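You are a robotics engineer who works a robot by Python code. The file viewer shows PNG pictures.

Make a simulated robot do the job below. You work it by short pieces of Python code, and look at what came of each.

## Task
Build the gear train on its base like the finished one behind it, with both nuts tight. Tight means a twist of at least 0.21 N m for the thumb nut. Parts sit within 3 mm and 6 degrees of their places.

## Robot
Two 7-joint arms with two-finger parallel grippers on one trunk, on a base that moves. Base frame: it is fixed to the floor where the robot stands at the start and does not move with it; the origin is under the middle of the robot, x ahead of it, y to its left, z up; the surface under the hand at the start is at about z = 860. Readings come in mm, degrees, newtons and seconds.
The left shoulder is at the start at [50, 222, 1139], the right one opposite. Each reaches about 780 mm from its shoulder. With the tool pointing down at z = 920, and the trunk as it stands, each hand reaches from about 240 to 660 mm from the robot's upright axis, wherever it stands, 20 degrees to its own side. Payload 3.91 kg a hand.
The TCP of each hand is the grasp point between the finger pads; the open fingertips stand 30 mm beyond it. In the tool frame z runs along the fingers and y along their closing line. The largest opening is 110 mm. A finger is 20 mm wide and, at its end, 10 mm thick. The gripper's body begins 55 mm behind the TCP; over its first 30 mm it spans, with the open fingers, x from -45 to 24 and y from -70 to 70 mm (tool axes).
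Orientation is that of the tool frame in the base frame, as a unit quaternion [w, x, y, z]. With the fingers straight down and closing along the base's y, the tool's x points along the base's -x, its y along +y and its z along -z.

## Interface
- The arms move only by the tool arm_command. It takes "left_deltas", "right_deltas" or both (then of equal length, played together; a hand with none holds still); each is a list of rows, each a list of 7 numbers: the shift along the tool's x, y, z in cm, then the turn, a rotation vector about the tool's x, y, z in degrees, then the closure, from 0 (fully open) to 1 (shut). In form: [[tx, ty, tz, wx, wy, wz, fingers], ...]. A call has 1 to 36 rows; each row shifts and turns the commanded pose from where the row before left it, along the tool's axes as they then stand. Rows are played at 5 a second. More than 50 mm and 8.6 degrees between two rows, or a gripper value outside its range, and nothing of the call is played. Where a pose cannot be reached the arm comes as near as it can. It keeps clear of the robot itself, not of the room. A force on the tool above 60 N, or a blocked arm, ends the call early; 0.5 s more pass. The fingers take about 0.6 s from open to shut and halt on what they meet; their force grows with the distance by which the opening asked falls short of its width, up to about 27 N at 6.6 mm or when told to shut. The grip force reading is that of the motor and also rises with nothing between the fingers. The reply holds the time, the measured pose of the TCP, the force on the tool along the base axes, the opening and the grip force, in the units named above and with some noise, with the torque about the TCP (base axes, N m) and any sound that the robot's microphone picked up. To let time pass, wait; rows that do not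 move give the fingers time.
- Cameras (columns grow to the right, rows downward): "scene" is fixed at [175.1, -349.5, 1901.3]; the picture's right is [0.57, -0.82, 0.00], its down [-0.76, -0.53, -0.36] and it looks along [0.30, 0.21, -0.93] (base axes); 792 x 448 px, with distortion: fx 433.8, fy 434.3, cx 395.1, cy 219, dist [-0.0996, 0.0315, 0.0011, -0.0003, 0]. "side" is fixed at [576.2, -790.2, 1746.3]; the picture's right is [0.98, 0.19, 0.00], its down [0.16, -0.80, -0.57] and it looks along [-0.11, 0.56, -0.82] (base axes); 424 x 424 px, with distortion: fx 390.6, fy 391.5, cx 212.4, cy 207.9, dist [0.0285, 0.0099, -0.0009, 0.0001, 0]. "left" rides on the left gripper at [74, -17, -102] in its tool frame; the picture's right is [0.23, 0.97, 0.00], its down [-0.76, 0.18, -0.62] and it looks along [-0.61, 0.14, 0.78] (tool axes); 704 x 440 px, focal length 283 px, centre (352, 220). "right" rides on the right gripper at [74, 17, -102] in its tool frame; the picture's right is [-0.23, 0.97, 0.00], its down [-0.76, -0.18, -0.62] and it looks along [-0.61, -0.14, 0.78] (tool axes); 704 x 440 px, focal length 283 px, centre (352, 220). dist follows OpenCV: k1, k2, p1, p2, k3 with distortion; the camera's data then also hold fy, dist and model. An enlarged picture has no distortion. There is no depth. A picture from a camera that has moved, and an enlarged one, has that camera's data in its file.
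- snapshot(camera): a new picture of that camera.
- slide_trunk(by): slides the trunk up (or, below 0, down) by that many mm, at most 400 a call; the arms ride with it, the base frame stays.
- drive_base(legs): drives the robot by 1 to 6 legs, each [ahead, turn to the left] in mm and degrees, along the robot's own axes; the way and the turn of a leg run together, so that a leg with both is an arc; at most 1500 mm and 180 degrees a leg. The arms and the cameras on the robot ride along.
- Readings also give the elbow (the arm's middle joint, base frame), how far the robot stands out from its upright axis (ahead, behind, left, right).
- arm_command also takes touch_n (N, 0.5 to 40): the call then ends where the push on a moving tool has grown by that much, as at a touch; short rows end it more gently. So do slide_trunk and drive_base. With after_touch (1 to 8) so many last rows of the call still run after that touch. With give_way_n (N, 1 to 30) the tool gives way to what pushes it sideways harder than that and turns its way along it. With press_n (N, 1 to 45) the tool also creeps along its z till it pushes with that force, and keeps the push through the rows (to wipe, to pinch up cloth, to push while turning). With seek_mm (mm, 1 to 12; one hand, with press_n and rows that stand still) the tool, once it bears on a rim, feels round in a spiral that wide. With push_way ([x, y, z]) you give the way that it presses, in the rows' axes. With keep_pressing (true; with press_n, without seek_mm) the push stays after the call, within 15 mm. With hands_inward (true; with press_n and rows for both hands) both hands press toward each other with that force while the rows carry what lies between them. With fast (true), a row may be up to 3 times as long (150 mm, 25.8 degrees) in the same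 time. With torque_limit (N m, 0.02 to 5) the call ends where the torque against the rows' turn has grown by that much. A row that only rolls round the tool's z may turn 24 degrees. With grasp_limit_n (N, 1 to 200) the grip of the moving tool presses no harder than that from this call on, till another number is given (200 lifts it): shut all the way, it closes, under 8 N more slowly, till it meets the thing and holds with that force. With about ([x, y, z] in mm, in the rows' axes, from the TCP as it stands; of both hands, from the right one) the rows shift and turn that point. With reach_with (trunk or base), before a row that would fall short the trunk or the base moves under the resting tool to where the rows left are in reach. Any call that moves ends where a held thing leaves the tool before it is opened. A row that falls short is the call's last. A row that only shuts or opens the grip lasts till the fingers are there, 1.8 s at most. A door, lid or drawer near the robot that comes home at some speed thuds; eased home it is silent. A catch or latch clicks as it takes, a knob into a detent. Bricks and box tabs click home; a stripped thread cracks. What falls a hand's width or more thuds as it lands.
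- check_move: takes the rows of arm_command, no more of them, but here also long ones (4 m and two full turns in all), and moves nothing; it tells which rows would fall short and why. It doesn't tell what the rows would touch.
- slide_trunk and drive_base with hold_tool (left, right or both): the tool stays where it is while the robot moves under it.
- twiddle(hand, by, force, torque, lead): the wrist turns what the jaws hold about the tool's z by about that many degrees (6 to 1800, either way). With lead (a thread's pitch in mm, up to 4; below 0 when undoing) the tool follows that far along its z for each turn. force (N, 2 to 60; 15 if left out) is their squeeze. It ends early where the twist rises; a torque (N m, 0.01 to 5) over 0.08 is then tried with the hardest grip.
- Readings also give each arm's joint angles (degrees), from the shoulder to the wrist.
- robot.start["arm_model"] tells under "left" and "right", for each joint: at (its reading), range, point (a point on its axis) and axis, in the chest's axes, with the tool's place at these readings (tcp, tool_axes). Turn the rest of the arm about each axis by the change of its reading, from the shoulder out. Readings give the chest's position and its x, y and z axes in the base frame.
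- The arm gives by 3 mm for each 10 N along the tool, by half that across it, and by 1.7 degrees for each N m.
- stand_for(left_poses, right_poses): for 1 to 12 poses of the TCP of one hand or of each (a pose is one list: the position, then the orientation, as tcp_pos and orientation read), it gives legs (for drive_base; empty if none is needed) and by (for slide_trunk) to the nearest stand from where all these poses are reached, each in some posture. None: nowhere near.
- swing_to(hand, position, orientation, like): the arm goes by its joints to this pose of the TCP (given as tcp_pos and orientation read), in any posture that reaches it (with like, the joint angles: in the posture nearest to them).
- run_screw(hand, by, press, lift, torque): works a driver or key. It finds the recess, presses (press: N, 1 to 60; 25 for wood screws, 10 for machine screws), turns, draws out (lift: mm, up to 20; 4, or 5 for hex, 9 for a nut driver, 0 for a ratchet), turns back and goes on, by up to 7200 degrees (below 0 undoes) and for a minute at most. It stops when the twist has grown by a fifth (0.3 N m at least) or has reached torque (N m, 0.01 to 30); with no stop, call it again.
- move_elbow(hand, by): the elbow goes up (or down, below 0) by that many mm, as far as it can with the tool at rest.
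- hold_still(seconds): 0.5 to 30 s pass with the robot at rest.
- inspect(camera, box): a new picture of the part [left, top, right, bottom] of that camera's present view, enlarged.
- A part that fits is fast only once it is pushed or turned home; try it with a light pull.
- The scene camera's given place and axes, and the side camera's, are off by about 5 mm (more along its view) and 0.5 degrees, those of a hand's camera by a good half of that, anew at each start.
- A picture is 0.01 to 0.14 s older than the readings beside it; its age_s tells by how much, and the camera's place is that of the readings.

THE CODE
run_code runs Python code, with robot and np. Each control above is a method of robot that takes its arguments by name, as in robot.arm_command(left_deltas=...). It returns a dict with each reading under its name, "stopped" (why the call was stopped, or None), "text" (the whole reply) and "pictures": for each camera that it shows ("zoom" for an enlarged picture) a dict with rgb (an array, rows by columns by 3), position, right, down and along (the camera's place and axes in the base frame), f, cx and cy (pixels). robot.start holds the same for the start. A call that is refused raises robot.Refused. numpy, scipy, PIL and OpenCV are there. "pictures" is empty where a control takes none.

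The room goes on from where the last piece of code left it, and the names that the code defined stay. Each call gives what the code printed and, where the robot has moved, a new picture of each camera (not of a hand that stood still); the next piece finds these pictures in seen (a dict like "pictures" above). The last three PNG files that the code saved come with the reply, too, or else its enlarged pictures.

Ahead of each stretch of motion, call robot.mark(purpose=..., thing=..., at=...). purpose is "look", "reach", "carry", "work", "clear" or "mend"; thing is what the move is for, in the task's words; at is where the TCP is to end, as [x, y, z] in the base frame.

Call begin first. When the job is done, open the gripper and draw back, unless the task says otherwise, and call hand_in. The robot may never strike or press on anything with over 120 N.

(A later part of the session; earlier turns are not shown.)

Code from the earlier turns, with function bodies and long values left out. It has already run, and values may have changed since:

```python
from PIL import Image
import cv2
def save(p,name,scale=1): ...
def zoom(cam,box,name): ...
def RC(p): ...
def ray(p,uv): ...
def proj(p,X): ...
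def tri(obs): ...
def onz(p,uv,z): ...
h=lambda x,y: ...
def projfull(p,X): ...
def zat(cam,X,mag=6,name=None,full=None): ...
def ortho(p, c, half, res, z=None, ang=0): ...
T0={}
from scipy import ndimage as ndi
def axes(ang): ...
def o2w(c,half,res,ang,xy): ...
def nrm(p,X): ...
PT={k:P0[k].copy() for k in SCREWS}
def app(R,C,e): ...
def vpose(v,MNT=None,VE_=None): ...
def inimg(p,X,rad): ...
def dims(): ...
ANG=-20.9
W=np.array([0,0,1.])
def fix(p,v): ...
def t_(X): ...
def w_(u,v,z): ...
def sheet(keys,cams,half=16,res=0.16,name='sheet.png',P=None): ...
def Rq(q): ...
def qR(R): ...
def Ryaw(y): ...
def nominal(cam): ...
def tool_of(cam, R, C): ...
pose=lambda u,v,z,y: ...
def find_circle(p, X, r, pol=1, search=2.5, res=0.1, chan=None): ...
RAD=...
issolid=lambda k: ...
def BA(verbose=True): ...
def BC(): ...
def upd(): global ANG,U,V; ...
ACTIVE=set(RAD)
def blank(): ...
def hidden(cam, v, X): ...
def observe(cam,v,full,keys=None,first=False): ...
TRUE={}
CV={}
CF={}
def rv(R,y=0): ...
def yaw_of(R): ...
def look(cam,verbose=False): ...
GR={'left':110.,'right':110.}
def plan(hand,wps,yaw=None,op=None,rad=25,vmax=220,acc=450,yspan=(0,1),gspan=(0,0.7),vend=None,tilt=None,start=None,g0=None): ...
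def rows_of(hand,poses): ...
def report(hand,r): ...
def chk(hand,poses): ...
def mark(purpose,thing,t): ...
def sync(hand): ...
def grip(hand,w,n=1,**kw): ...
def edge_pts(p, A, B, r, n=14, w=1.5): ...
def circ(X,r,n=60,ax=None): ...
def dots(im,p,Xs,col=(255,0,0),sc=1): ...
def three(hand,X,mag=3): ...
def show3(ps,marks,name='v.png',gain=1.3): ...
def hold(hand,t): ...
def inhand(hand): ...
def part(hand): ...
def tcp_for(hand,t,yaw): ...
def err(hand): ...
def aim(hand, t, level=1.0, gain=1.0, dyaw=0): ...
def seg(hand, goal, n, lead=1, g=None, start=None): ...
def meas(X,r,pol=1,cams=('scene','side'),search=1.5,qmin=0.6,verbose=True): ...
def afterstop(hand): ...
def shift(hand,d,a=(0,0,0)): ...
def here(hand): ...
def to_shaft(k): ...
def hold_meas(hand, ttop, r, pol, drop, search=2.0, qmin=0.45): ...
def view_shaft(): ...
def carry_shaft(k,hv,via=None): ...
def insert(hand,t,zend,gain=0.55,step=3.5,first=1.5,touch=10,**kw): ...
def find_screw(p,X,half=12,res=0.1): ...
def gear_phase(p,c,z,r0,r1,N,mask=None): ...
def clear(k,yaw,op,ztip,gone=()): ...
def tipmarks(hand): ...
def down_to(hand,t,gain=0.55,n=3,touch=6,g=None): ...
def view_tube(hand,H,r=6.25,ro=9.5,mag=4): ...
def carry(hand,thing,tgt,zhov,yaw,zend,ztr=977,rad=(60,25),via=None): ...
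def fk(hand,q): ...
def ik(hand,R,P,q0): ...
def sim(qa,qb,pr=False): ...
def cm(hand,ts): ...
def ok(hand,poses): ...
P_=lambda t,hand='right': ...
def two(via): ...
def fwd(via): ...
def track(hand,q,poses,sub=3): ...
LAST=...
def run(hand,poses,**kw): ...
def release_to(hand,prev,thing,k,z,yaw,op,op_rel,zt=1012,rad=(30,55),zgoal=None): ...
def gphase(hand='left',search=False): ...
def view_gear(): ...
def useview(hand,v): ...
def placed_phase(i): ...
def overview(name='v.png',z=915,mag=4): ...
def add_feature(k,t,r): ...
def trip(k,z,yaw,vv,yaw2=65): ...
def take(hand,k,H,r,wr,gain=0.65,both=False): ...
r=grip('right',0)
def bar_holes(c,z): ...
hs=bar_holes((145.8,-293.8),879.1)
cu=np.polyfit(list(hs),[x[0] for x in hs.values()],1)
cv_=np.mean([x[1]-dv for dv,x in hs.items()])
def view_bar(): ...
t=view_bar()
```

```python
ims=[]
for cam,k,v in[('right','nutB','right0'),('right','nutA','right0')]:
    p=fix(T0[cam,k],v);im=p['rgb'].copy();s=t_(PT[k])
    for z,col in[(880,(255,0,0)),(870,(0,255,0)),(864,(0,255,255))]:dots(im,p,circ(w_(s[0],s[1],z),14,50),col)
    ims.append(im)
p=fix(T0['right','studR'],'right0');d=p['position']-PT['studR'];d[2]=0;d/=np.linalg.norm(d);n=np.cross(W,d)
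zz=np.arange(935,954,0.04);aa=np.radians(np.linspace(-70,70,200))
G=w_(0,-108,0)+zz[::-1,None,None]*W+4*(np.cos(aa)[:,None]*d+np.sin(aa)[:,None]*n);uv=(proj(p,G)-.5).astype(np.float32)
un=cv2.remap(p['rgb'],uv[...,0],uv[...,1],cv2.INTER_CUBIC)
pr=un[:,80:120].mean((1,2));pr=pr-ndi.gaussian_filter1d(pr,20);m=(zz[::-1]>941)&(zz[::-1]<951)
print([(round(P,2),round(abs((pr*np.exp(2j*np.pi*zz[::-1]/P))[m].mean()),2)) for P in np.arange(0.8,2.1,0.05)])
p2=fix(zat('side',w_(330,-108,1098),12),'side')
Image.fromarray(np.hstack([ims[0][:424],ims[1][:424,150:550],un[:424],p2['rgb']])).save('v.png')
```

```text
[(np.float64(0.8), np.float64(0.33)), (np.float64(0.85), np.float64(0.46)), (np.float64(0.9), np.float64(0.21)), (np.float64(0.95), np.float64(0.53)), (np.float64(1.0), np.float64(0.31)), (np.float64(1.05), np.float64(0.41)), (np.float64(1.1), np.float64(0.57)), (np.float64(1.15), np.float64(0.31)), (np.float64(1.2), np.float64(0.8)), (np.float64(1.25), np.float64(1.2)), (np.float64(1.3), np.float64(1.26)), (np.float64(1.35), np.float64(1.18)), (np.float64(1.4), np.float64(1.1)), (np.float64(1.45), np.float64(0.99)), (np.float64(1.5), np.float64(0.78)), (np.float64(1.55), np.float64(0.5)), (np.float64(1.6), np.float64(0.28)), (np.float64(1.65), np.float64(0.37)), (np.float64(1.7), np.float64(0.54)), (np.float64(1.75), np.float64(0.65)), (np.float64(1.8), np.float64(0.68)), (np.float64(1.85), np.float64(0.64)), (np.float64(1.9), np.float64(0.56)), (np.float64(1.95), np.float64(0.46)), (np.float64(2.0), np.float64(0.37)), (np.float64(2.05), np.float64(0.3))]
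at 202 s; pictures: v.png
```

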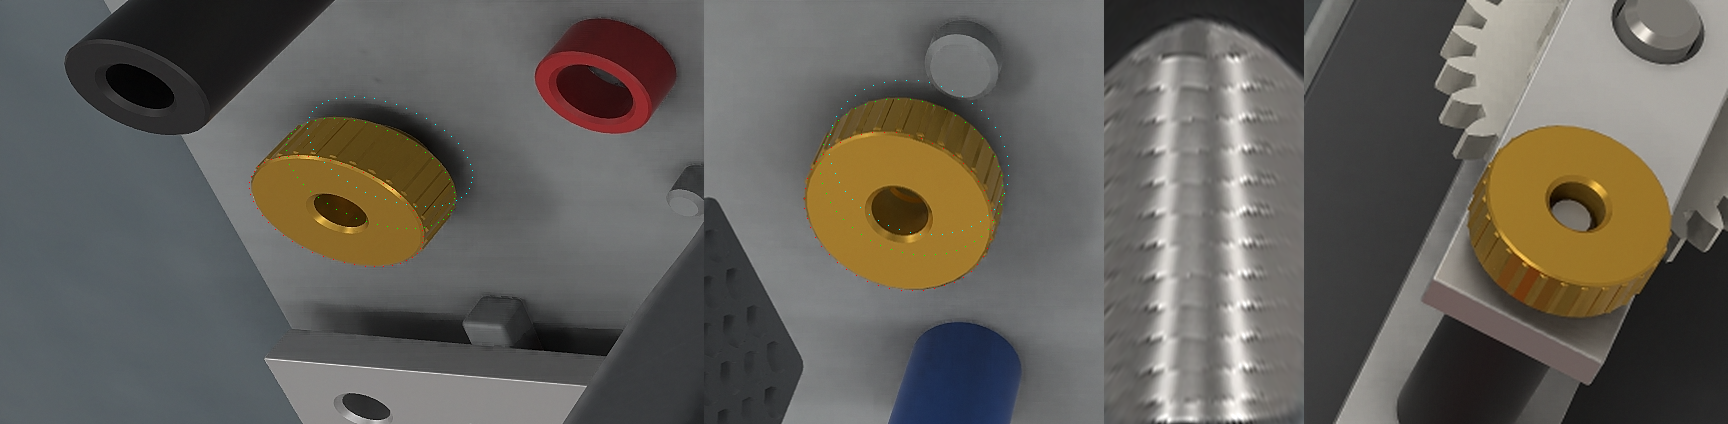

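```python
shift('right',(-0.4,0,0.3))
e=release_to('right','top bar','thumb nut','nutA',908,90,40,38,zt=1010,rad=(22,45),zgoal=900.5)
def bar_check():
    for vv in(59.4,19.8,-19.8,-59.4): meas(w_(0,vv,945.3),4.55,0,qmin=0.5)
    rows=[]
    for c in('scene','side'):
        row=[]
        for uu,dz in((0,0),(329.85,149.85)):
            p=fix(zat(c,w_(uu,0,941+dz),3.5 if c=='scene' else 3.2),c);row.append(np.rot90(ortho(p,w_(uu,0,941+dz),140,0.36,ang=ANG),0)[265:513])
        rows.append(np.hstack(row))
    Image.fromarray(np.vstack(rows)).save('v.png')
bar_check()
```

```text
t=202.9 right read [ -0.3    0.3  959.87] yaw 90.20 tilt [ 0.25 -0.04] | cmd [  0.81   0.8  958.66] | F [ 0.15  0.16 -0.5 ] T [ 0.01 -0.01  0.  ] w 38.4 grip 0.0 stop None q [87.0, 23.2, -84.4, 114.2, 89.2, -94.9, 0.2]
   > left_mean force: [0.09, 0.24, 0.32]
   > right_mean force: [0.01, 0.08, 0.19]
   > right joints allow a turn about the tool's z of: [170.0, -170.0]
t=206.1 right read [ -14.33 -218.63  907.17] yaw 90.20 tilt [0.32 0.06] | cmd [ -14.99 -219.31  908.  ] | F [ 0.21  0.29 -0.2 ] T [-0.07  0.01  0.03] w 38.4 grip 0.1 stop None q [75.0, 68.8, -82.3, 128.9, 81.9, -88.3, -30.9]
   > right joints allow a turn about the tool's z of: [200.0, -140.0]
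right80 2  seen tcp [ -13.71 -218.74  907.48] yaw 90.05 tilt [ 0.15 -0.05] | read [ -14.33 -218.62  907.17] VE [-0.33  0.26  0.08 -0.02 -0.   -0.04]
   seen-cmd [ 1.28  0.57 -0.52] [ 0.15 -0.05  0.05] chest [168.5, -31.6, 1138.3]
   meas [  0.11  59.26 945.62] [0.01 0.01]  scene r4.53 q0.96 [ 0.19 59.36] side r4.61 q0.79 [-0.01 59.51]
   meas [  0.15  19.91 945.58] [0.01 0.01]  scene r4.52 q0.97 [ 0.21 19.98] side r4.70 q0.78 [ 0.05 20.11]
   meas [  0.18 -19.76 945.61] [0.05 0.05]  scene r4.52 q1.00 [  0.22 -19.73] side r4.70 q0.69 [  0.08 -19.52]
   meas [  0.27 -59.26 945.38] [0.06 0.06]  scene r4.52 q1.00 [  0.32 -59.19] side r4.52 q0.75 [  0.21 -59.27]
at 206 s; pictures: scene, right, side, v.png
```

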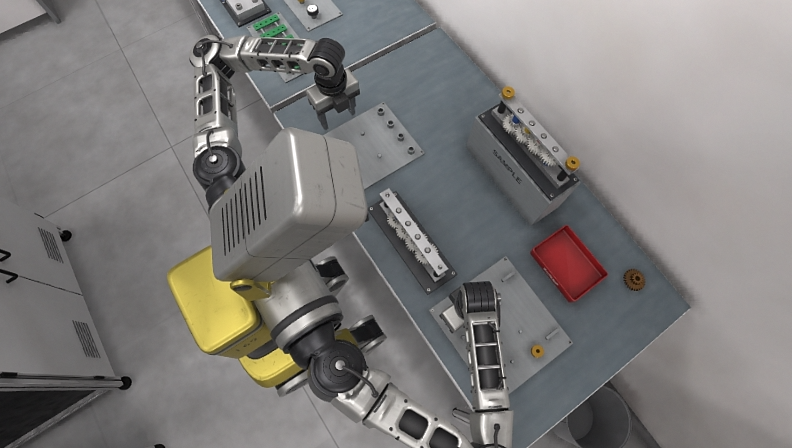

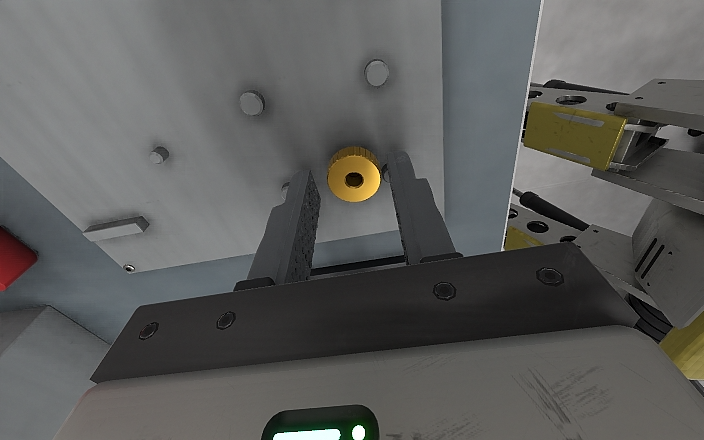

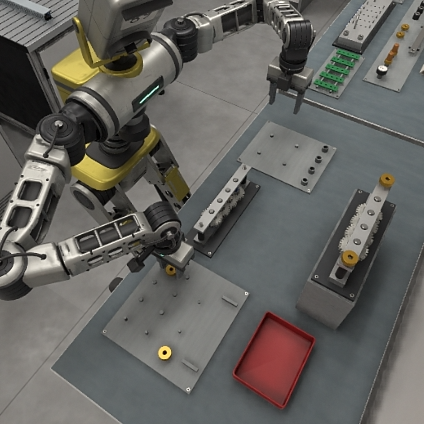

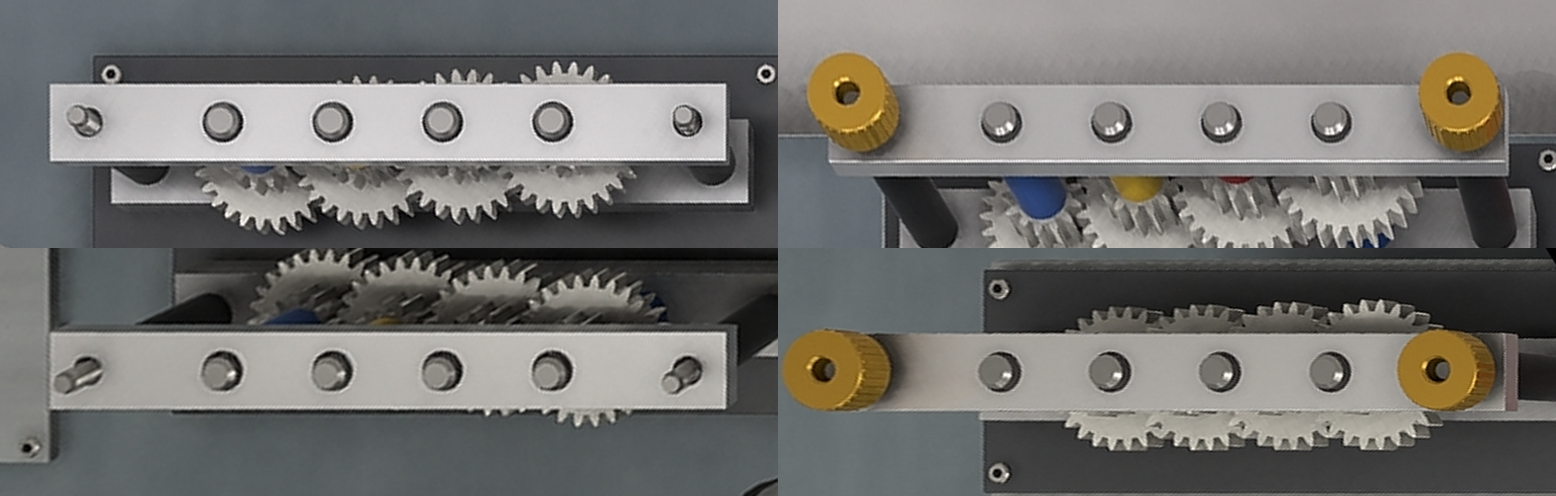

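```python
s=t_(PT['nutA']);tt=down_to('right',(s[0],s[1],900.5),gain=0.65,n=2)
assert abs(tt[2]-900.5)<1.6
take('right','nutA',16,4.3,(25,30))
for k,vv in(('sh1e',59.4),('sh2e',19.8),('sh3e',-19.8),('sh4e',-59.4)):add_feature(k,(0,vv,945.4),4.5)
tg=t_(PT['studR']);carry('right','thumb nut',tg,957.5,90,941,ztr=975,rad=(55,14));t=view_tube('right',16,4.3,9);print(tg)
```

```text
t=206.8 right read [ -14.23 -219.44  900.47] yaw 90.20 tilt [ 0.28 -0.19] | cmd [ -15.83 -219.67  900.86] | F [-0.34 -0.24  5.  ] T [ 0.02  0.16 -0.01] w 38.4 grip 0.1 stop None q [74.2, 68.9, -82.7, 128.8, 80.9, -87.4, -31.0]
   > right joints allow a turn about the tool's z of: [200.0, -140.0]
right81 1  seen tcp [ -13.16 -219.36  901.3 ] yaw 90.10 tilt [ 0.15 -0.14] | read [ -14.23 -219.44  900.47] VE [-0.12  0.16 -0.12 -0.01 -0.01 -0.01]
   seen-cmd [2.67 0.31 0.44] [ 0.15 -0.14  0.1 ] chest [168.4, -31.5, 1138.4]
t=207.5 right read [ -14.53 -218.06  900.37] yaw 90.20 tilt [ 0.35 -0.1 ] | cmd [ -17.03 -219.67  900.87] | F [ 0.49 -0.45  2.8 ] T [0.   0.04 0.02] w 26.5 grip 27.0 stop None q [74.1, 69.0, -82.7, 129.0, 80.8, -87.4, -30.8]
   > right joints allow a turn about the tool's z of: [200.0, -140.0]
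right82 2  seen tcp [ -14.63 -219.15  901.82] yaw 90.10 tilt [ 0.17 -0.16] | read [ -14.54 -218.08  900.37] VE [ 0.47 -0.61 -0.74  0.02 -0.   -0.05]
   top seen [ -14.59 -219.19  879.25] r 4.40 q 0.81
   in hand [ 0.15  0.02 37.77]
   feature sh1e [  0.2   59.41 945.3 ]
   feature sh2e [  0.17  20.01 945.31]
   feature sh3e [  0.19 -19.74 945.31]
   feature sh4e [  0.3  -59.3  945.31]
t=209.9 right read [   0.95 -107.55  993.57] yaw 90.20 tilt [0. 0.] | cmd [   0.06 -107.79  995.27] | F [-0.6   0.74 -0.8 ] T [-0.02  0.02  0.01] w 26.5 grip 27.1 stop None q [88.1, 44.5, -77.6, 123.6, 95.0, -99.9, -11.3]
   > right joints allow a turn about the tool's z of: [180.0, -160.0]
right83 4  seen tcp [   0.38 -107.84  994.66] yaw 90.09 tilt [ 0.04 -0.01] | read [   0.94 -107.55  993.56] VE [ 0.14 -0.22  0.14  0.01  0.02  0.01]
   seen-cmd [ 0.32 -0.05 -0.61] [ 0.04 -0.01  0.09] chest [168.7, -32.7, 1135.7]
   part at [   0.37 -107.97  956.89] lean [-0.01  0.13]
[   0.05 -107.94  953.33]
at 210 s; pictures: scene, right, side, v.png
```

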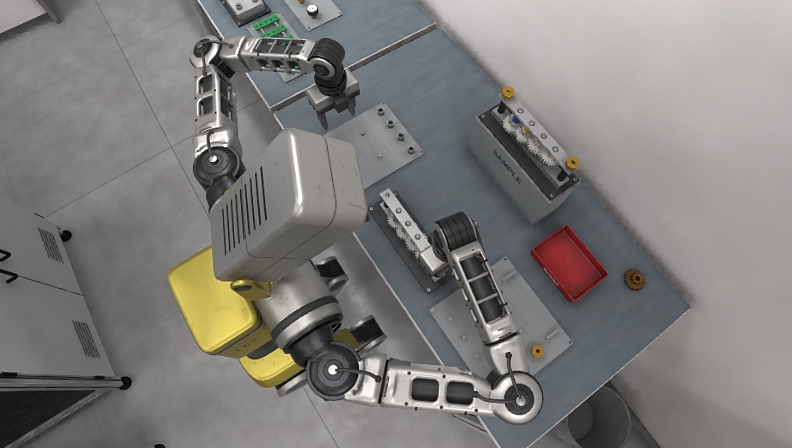

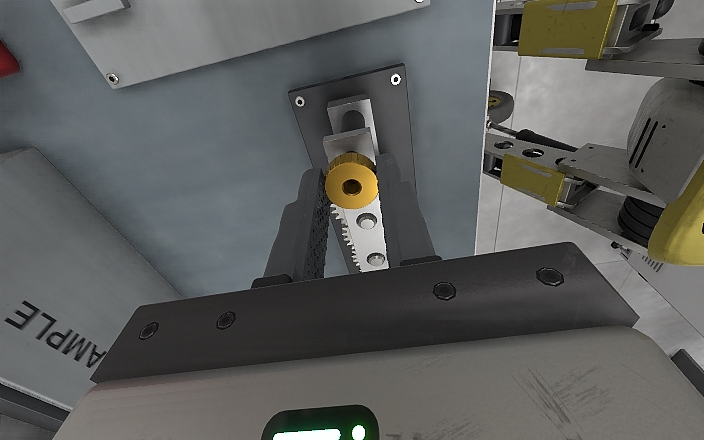

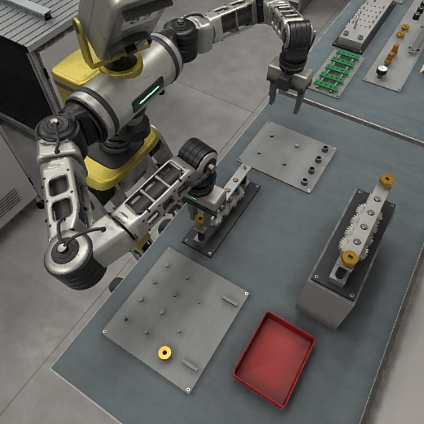

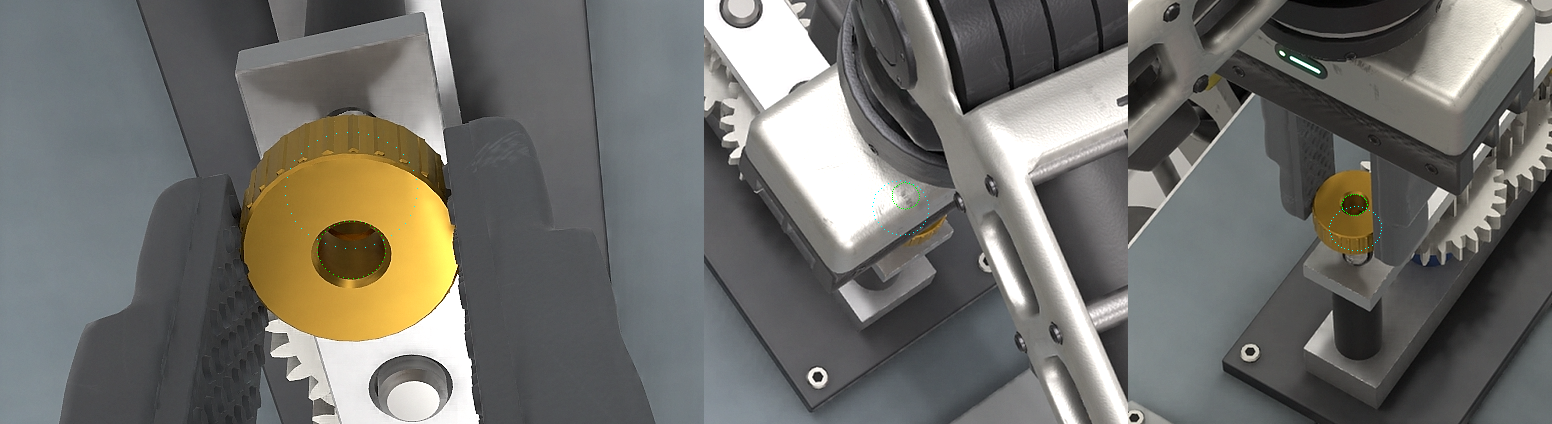

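```python
ACTIVE.discard('studR')
t=insert('right',(0,-107.95),941,step=1.6,touch=4,gain=0.6,first=2.0);t=view_tube('right',16,4.3,9)
```

```text
part at [   0.37 -107.97  956.89] lean [-0.01  0.13]
t=212.4 right read [  -0.57 -107.8   983.56] yaw 90.20 tilt [0. 0.] | cmd [  -0.16 -107.81  979.38] | F [-0.01  0.32 -0.6 ] T [ 0.02 -0.    0.02] w 26.3 grip 26.8 stop stopped in row 10 (right hand): the force on the tool changed by as much as was asked; the commanded pose now lies on the row's line, as far along as the tool got q [86.7, 44.7, -78.4, 124.0, 93.2, -98.9, -11.3]
   > right joints allow a turn about the tool's z of: [180.0, -160.0]
   > stopped in row 10 (right hand): the force on the tool changed by as much as was asked; the commanded pose now lies on the row's line, as far along as the tool got
right84 4  seen tcp [   0.04 -108.06  983.84] yaw 90.08 tilt [ 0.14 -0.01] | read [  -0.57 -107.82  983.53] VE [ 0.24 -1.6   0.74  0.07  0.03  0.04]
   seen-cmd [ 0.2  -0.23  0.  ] [ 0.06 -0.02  0.08] chest [168.6, -32.7, 1135.7]
   part at [   0.02 -108.11  946.06] lean [-0.01  0.03]
   part at [   0.02 -108.11  946.06] lean [-0.01  0.03]
at 212 s; pictures: scene, right, side, v.png
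```

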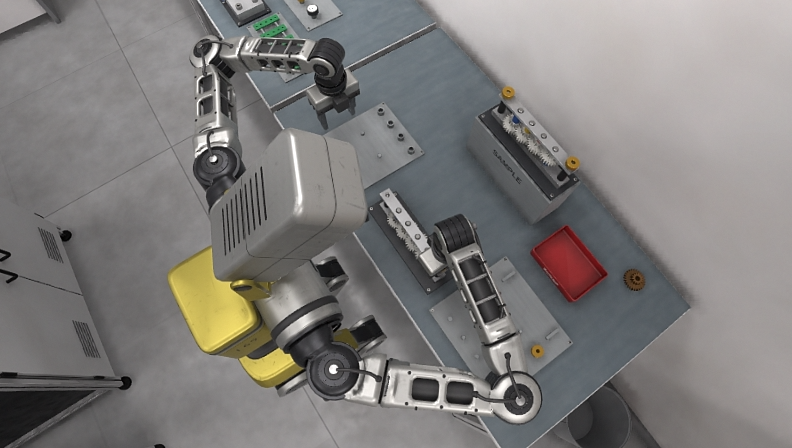

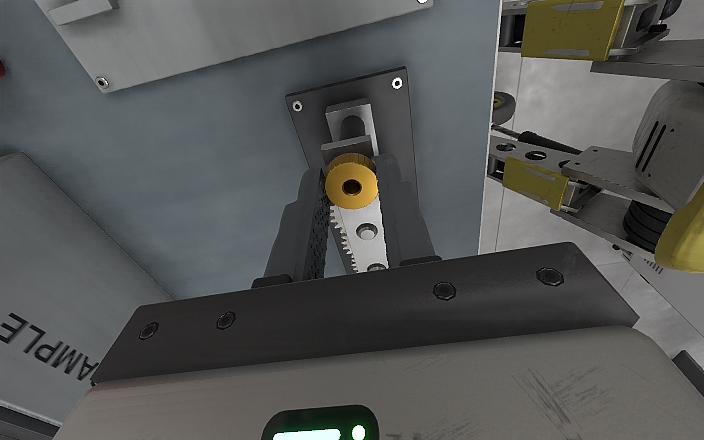

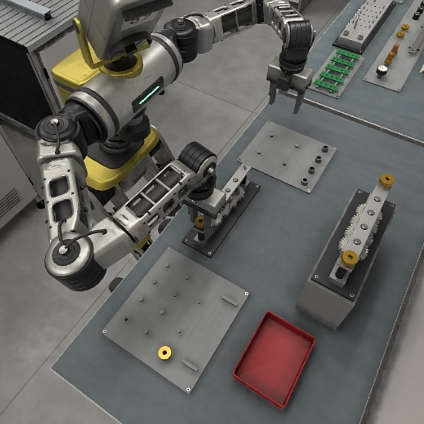

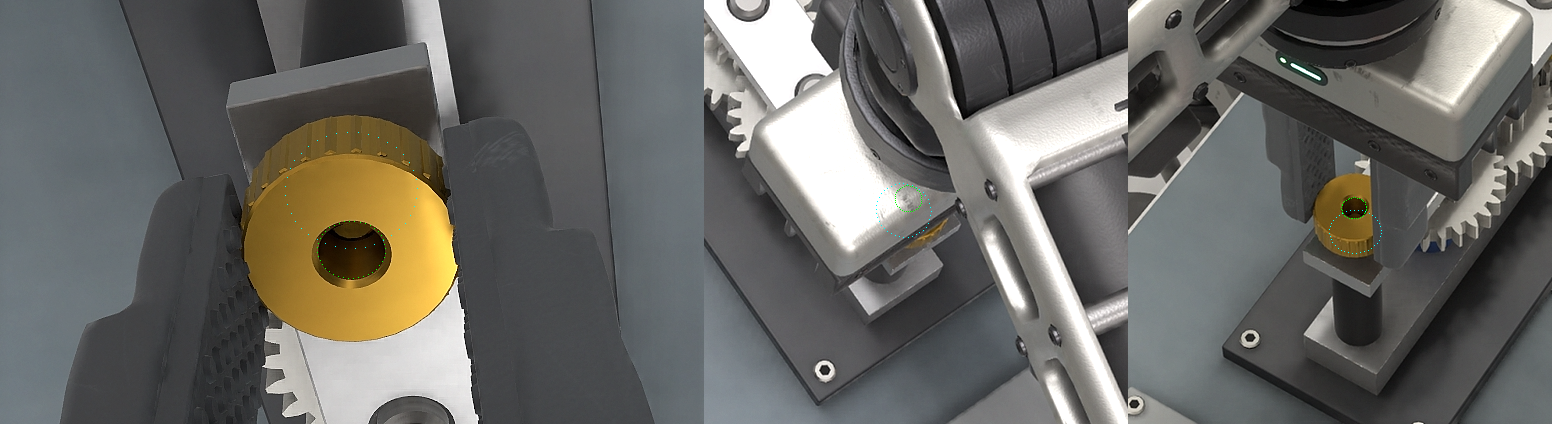

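```python
def nut_top(vv,z0):
    # height of the nut's bore edge from the hand camera, taking it as centred on the stud
    for it in range(2):
        X=w_(0,vv,z0);p=fix(zat('right',X,4,full=CF['right']),CV['right']);Xc,rf,q=find_circle(p,X,4.3,1,search=2.5)
        if Xc is None: print('   nut not found');return None
        C=p['position'];d=Xc-C;k=((X-C)[:2]@d[:2])/(d[:2]@d[:2]);Y=C+k*d;z0=t_(Y)[2]
    print('   nut bore edge',t_(Y),'q %.2f'%q,'(sample 956.7)');return z0
def twid(by,vv,torque=0.32):
    global LAST
    r=robot.twiddle(hand='right',by=by,force=15,torque=torque,lead=1.25);LAST=r;report('right',r);look('right');GR['right']=r['right_gripper_width']
    z=nut_top(vv,t_(TRUE['right'][1])[2]-22.5)
    show3(three('right',w_(0,vv,950),4),[(circ(w_(0,vv,z or 957),4.3,30),(0,255,0))]);return r
mark('work','thumb nut',(0,-108,979))
r=twid(540,-107.95)
```

```text
t=234.7 right read [   0.32 -107.91  981.53] yaw 89.95 tilt [0.58 0.44] | cmd [  -0.16 -107.83  983.84] | F [ 0.84  1.17 -0.3 ] T [0.02 0.02 0.  ] w 41.2 grip 0.1 stop None q [74.1, 41.8, -64.5, 123.7, 88.7, -108.4, -11.4]
   > left_mean force: [0.17, 0.1, 0.27]
   > right_mean force: [0.13, -0.25, -0.21]
   > fingers rolled: 540.0
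   > strokes: 5
right85 4  seen tcp [   0.3  -107.8   982.44] yaw 89.86 tilt [0.48 0.57] | read [   0.35 -107.93  981.5 ] VE [-1.11 -1.33 -0.44  0.08 -0.05 -0.03]
   nut bore edge [   0.01 -107.95  959.31] q 0.83 (sample 956.7)
at 235 s; pictures: scene, right, side, v.png
```

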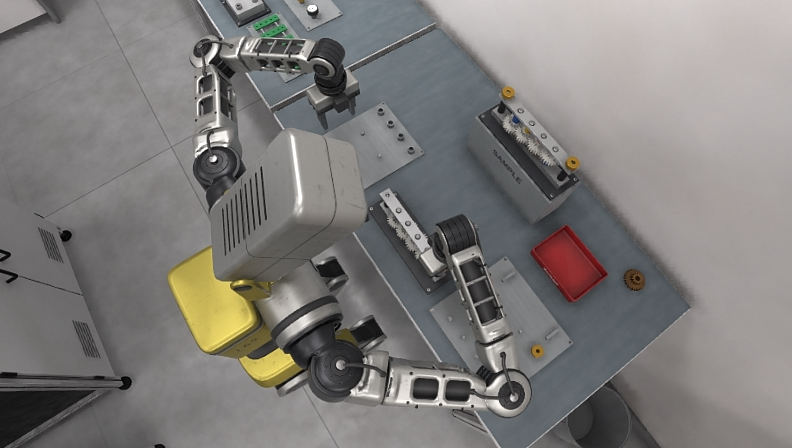

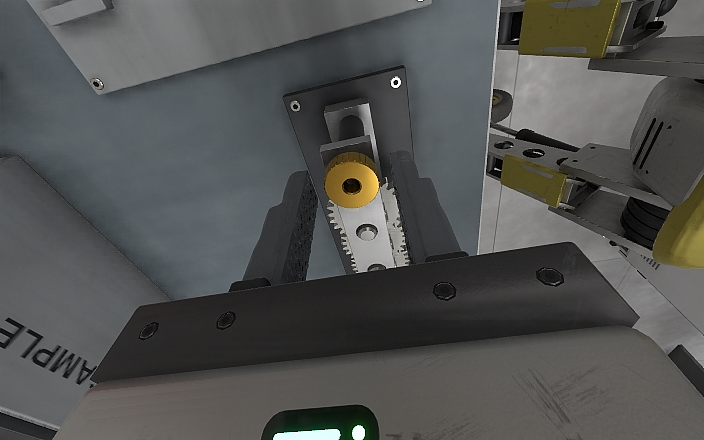

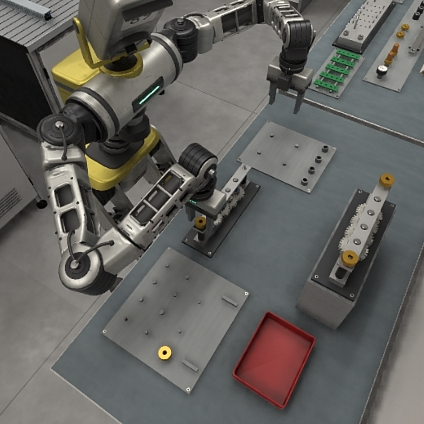

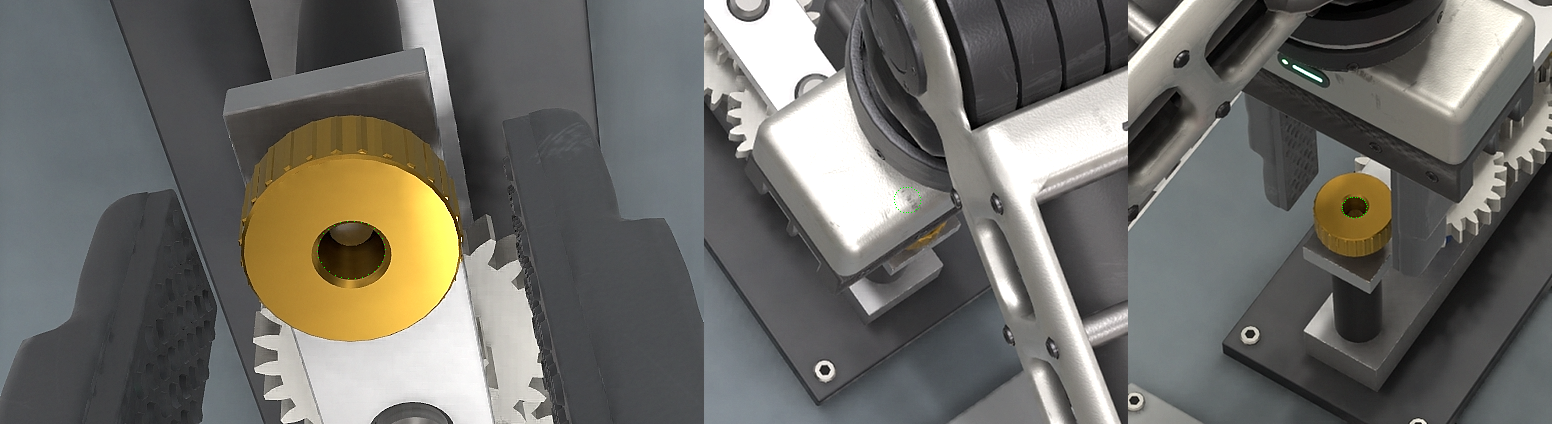

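```python
r=twid(1200,-107.95);print(r['text'])
```

```text
t=282.9 right read [   0.81 -107.43  978.9 ] yaw 110.57 tilt [-0.01  0.26] | cmd [  -0.13 -107.85  983.81] | F [-0.53  0.55 -1.  ] T [-0.02  0.02 -0.01] w 41.3 grip 0.0 stop the twist at the wrist rose to the torque asked for q [68.2, 39.4, -58.5, 123.9, 85.3, -113.4, -32.2]
   > left_mean force: [-0.21, -0.08, 0.09]
   > right_mean force: [0.3, -0.24, -0.16]
   > fingers rolled: 935.0
   > strokes: 9
   > stopped: the twist at the wrist rose to the torque asked for
right86 4  seen tcp [   0.1  -107.63  979.43] yaw 110.47 tilt [-0.04  0.24] | read [   0.82 -107.45  978.88] VE [-0.07 -1.07 -0.16  0.06  0.02 -0.01]
   nut bore edge [  -0.03 -107.95  956.21] q 0.75 (sample 956.7)
time_s: 282.9
left_tcp_pos: [598.1, 117.5, 1021.2]
left_orientation: [-0.001, 0.824, 0.567, 0.001]
left_ft_force: [-0.4, 0.0, -1.2]
left_mean force: [-0.21, -0.08, 0.09]
left_torque: [-0.03, 0.03, 0.02]
left_gripper_width: 66.7
left_finger_force: 0.0
left_joint angles: [86.3, 72.6, -69.9, 123.1, 98.2, -104.5, -38.5]
left_elbow: [494.9, 378.7, 1135.9]
right_tcp_pos: [443.2, -289.9, 980.0]
right_orientation: [-0.001, -0.706, 0.708, 0.002]
right_ft_force: [-0.3, 0.7, -1.0]
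right_mean force: [0.3, -0.24, -0.16]
right_torque: [-0.01, 0.02, -0.01]
right_gripper_width: 41.3
right_finger_force: 0.0
right_joint angles: [68.2, 39.4, -58.5, 123.9, 85.3, -113.4, -32.2]
right_elbow: [284.8, -501.3, 1057.6]
trunk travel left (down, up): [-379.0, 103.0]
robot x, y, heading: [172.5, -35.1, -21.1]
stands out: [409.0, 293.0, 567.0, 468.0]
chest position: [168.7, -32.7, 1135.7]
chest axes: [[0.9325, -0.3611, 0.0], [0.3611, 0.9325, 0.0], [0.0, 0.0, 1.0]]
fingers rolled: 935.0
strokes: 9
stopped: the twist at the wrist rose to the torque asked for
at 283 s; pictures: scene, right, side, v.png
```

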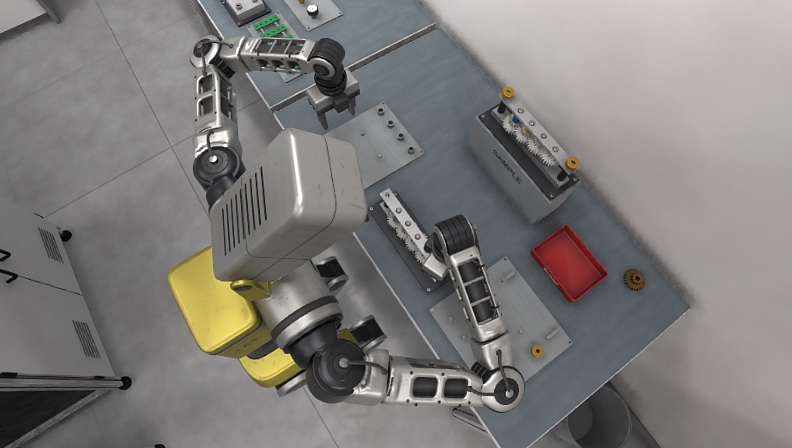

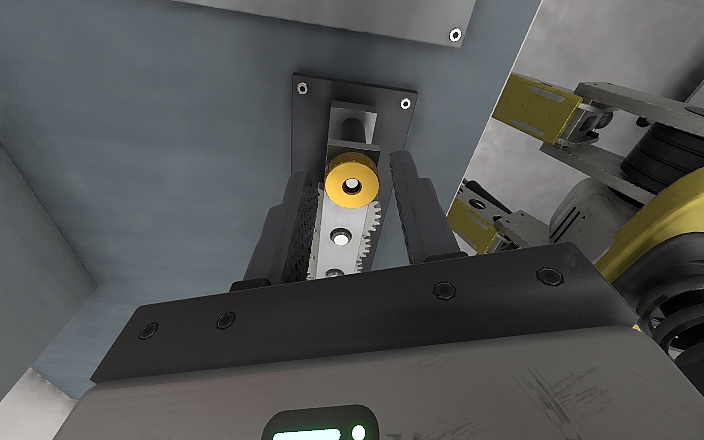

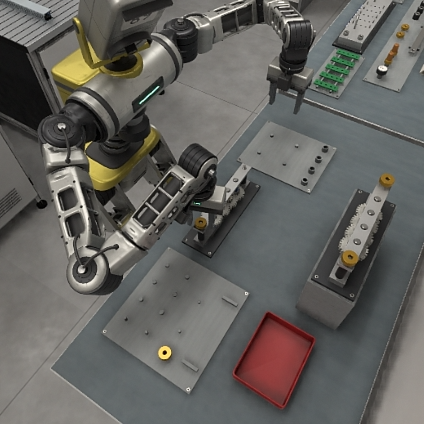

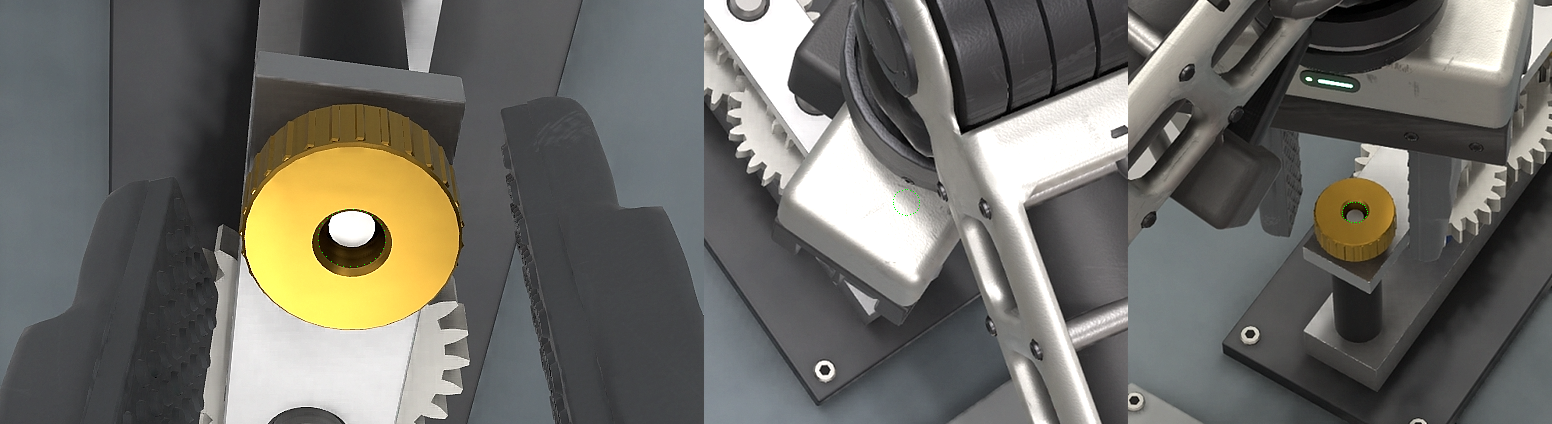

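```python
sync('right');shift('right',(0.8,0,-0.3));c=here('right');s=t_(PT['nutB'])
ps=plan('right',[(c[0],c[1],1015),(s[0],s[1],985),(s[0],s[1],907)],yaw=85,op=39,rad=[20,50],yspan=(25,-40),gspan=(25,-60),vend=(15,45))
assert ok('right',ps+[P_((s[0],s[1],899,85)),P_((s[0],s[1],1015,85)),P_((0,108,1015,90)),P_((0,108,978,90))])
Q=track('right',LAST['right_joint angles'],ps);print('elbow low',min(t_(fk('right',q)[2])[2] for q in Q))
mark('reach','thumb nut',(s[0],s[1],899.5));r=run('right',ps);look('right');err('right')
meas(w_(0,-108,956.4),4.3,1);blank()
```

```text
elbow low 1060.3174189844276
t=286.1 right read [  85.44 -383.58  905.38] yaw 85.15 tilt [0.16 0.02] | cmd [  86.77 -386.7   907.  ] | F [-1.03 -0.39 -0.3 ] T [-0.04  0.02  0.  ] w 38.1 grip 0.0 stop None q [73.4, 71.6, -76.7, 92.1, 84.9, -87.8, -65.6]
   > right joints allow a turn about the tool's z of: [230.0, -100.0]
right87 1  seen tcp [  85.79 -385.34  907.18] yaw 84.95 tilt [0.13 0.09] | read [  85.43 -383.57  905.39] VE [ 0.25  0.41  0.22 -0.02  0.02 -0.01]
   seen-cmd [-0.97  1.36  0.18] [ 0.13  0.09 -0.05] chest [169.2, -32.0, 1137.2]
   meas [   0.02 -107.91  955.75] [0.01 0.01]  scene r4.34 q0.75 [  -0.15 -108.02] side r4.41 q0.85 [   0.27 -108.25]
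at 286 s; pictures: scene, right, side, blank.png
```

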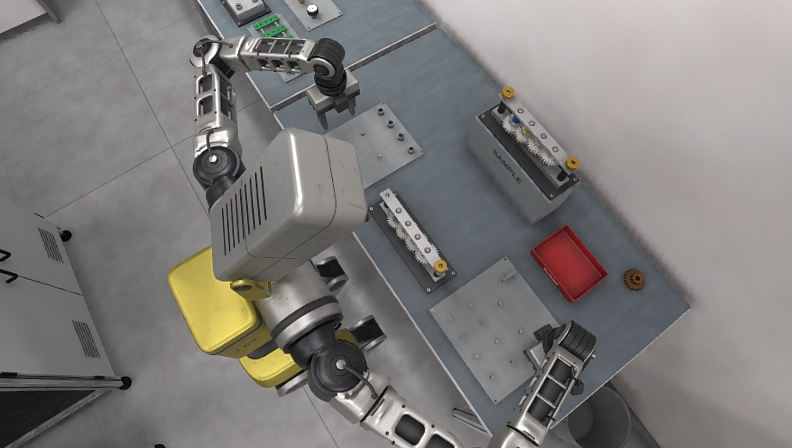

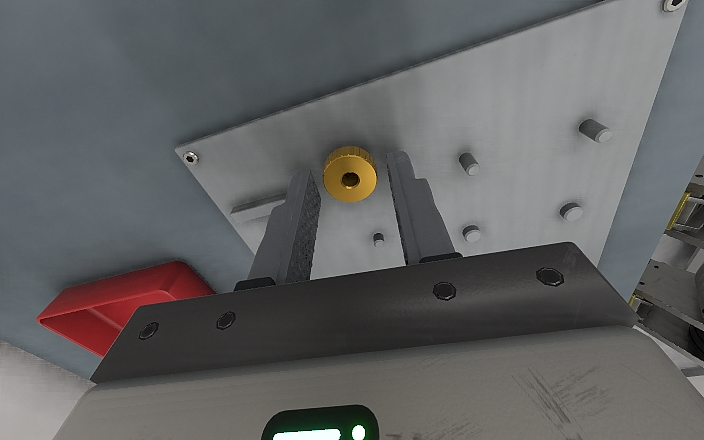

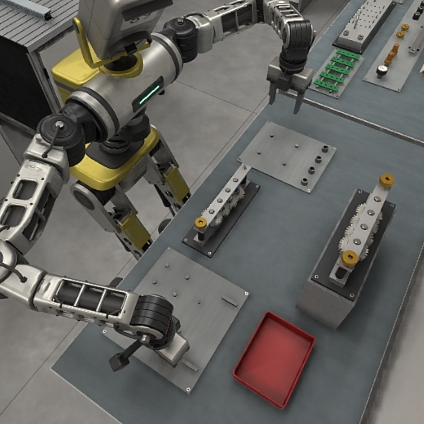

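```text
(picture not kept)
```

```python
RAD['nutB']=4.35
tt=down_to('right',(s[0],s[1],900),gain=0.7,n=2)
assert abs(tt[2]-900)<1.8
take('right','nutB',16,4.3,(25,30),both=True)
tg=t_(PT['studL']);carry('right','thumb nut',tg,957.5,90,941,ztr=978,rad=(60,16));t=view_tube('right',16,4.3,9);print(tg)
```

```text
t=286.9 right read [  88.1  -386.09  898.69] yaw 85.15 tilt [0.14 0.18] | cmd [  87.45 -387.65  899.88] | F [ 0.12 -0.6   0.  ] T [-0.02 -0.01  0.  ] w 38.1 grip 0.1 stop None q [72.7, 71.3, -76.9, 91.4, 84.6, -86.9, -65.9]
   > right joints allow a turn about the tool's z of: [230.0, -100.0]
right88 1  seen tcp [  88.11 -385.84  899.8 ] yaw 85.01 tilt [0.1  0.18] | read [  88.07 -386.11  898.67] VE [ 0.43 -0.9   0.08  0.04  0.02  0.02]
   seen-cmd [ 0.69  1.83 -0.06] [0.1  0.18 0.02] chest [169.2, -32.0, 1137.1]
t=287.6 right read [  86.81 -387.87  899.57] yaw 85.15 tilt [0.16 0.02] | cmd [  86.55 -388.23  899.87] | F [-0.73 -0.06  0.6 ] T [0.02 0.02 0.  ] w 26.8 grip 26.7 stop None q [72.7, 71.3, -76.9, 91.2, 84.6, -86.9, -66.2]
   > right joints allow a turn about the tool's z of: [230.0, -100.0]
right89 1  seen tcp [  87.92 -387.41  899.91] yaw 84.92 tilt [0.06 0.13] | read [  86.79 -387.87  899.57] VE [ 0.32 -0.08  0.17  0.    0.02  0.  ]
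   top seen [  87.76 -387.51  879.25] r 4.35 q 0.78
   in hand [ 0.13  0.1  35.86]
t=291.8 right read [ -0.87 107.78 991.87] yaw 90.20 tilt [-0.03  0.16] | cmd [  0.12 108.06 993.36] | F [ 0.48  0.72 -0.6 ] T [-0.01  0.02  0.04] w 26.8 grip 26.7 stop None q [91.6, 2.0, -83.2, 96.2, 92.6, -96.5, 3.8]
   > right joints allow a turn about the tool's z of: [170.0, -170.0]
right90 4  seen tcp [ -0.92 107.91 992.73] yaw 89.95 tilt [0.18 0.24] | read [ -0.87 107.75 991.85] VE [-0.04 -1.61 -1.07  0.07  0.02 -0.03]
   seen-cmd [-1.04 -0.11 -0.6 ] [ 0.18  0.24 -0.05] chest [169.3, -32.0, 1137.5]
   part at [ -1.2  107.89 956.9 ] lean [ 0.24 -0.13]
[  0.02 107.93 953.26]
at 292 s; pictures: scene, right, side, v.png
```

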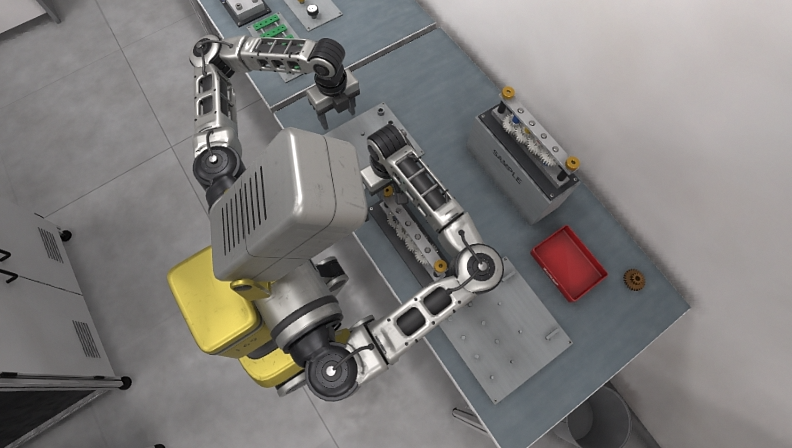

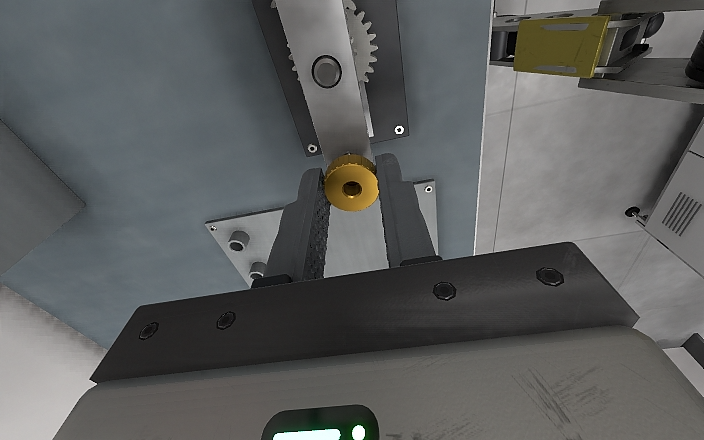

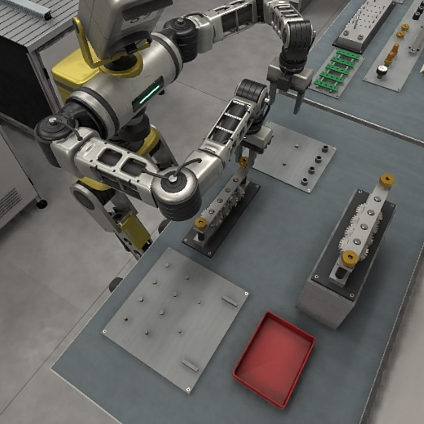

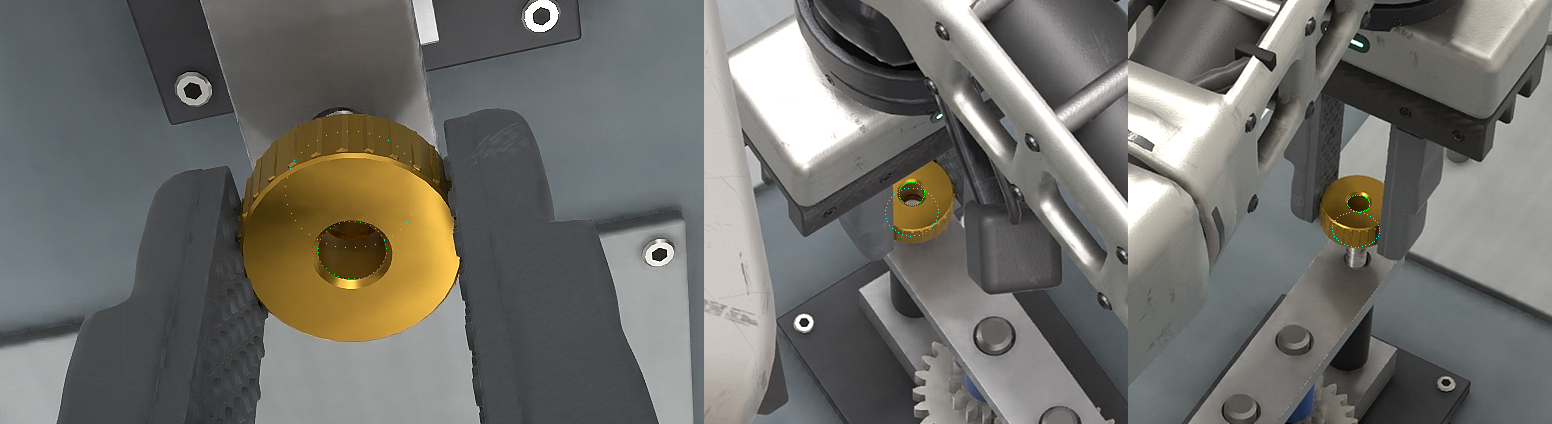

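```python
ACTIVE.discard('studL')
t=insert('right',(0,107.95),942.5,step=1.6,touch=4,gain=0.7,first=2.0);t=view_tube('right',16,4.3,9)
```

```text
part at [ -1.2  107.89 956.9 ] lean [ 0.24 -0.13]
t=294.4 right read [ -0.7  108.13 981.25] yaw 90.21 tilt [ 0.03 -0.16] | cmd [  0.9  108.1  978.94] | F [ 0.56 -0.64  0.7 ] T [ 0.02 -0.   -0.03] w 26.5 grip 26.7 stop stopped in row 9 (right hand): the force on the tool changed by as much as was asked; the commanded pose now lies on the row's line, as far along as the tool got q [90.7, 1.9, -84.3, 96.3, 91.2, -95.8, 3.9]
   > right joints allow a turn about the tool's z of: [170.0, -170.0]
   > stopped in row 9 (right hand): the force on the tool changed by as much as was asked; the commanded pose now lies on the row's line, as far along as the tool got
right91 5  seen tcp [ -0.03 108.06 981.8 ] yaw 89.98 tilt [-0.07 -0.2 ] | read [ -0.71 108.15 981.27] VE [ 0.29  1.08  0.52 -0.02  0.03  0.08]
   seen-cmd [-0.92 -0.05  0.  ] [ 0.01 -0.05 -0.02] chest [169.2, -32.0, 1137.4]
   part at [ -0.02 107.89 945.94] lean [-0.2   0.11]
   part at [ -0.02 107.89 945.94] lean [-0.2   0.11]
at 294 s; pictures: scene, right, side, v.png
```

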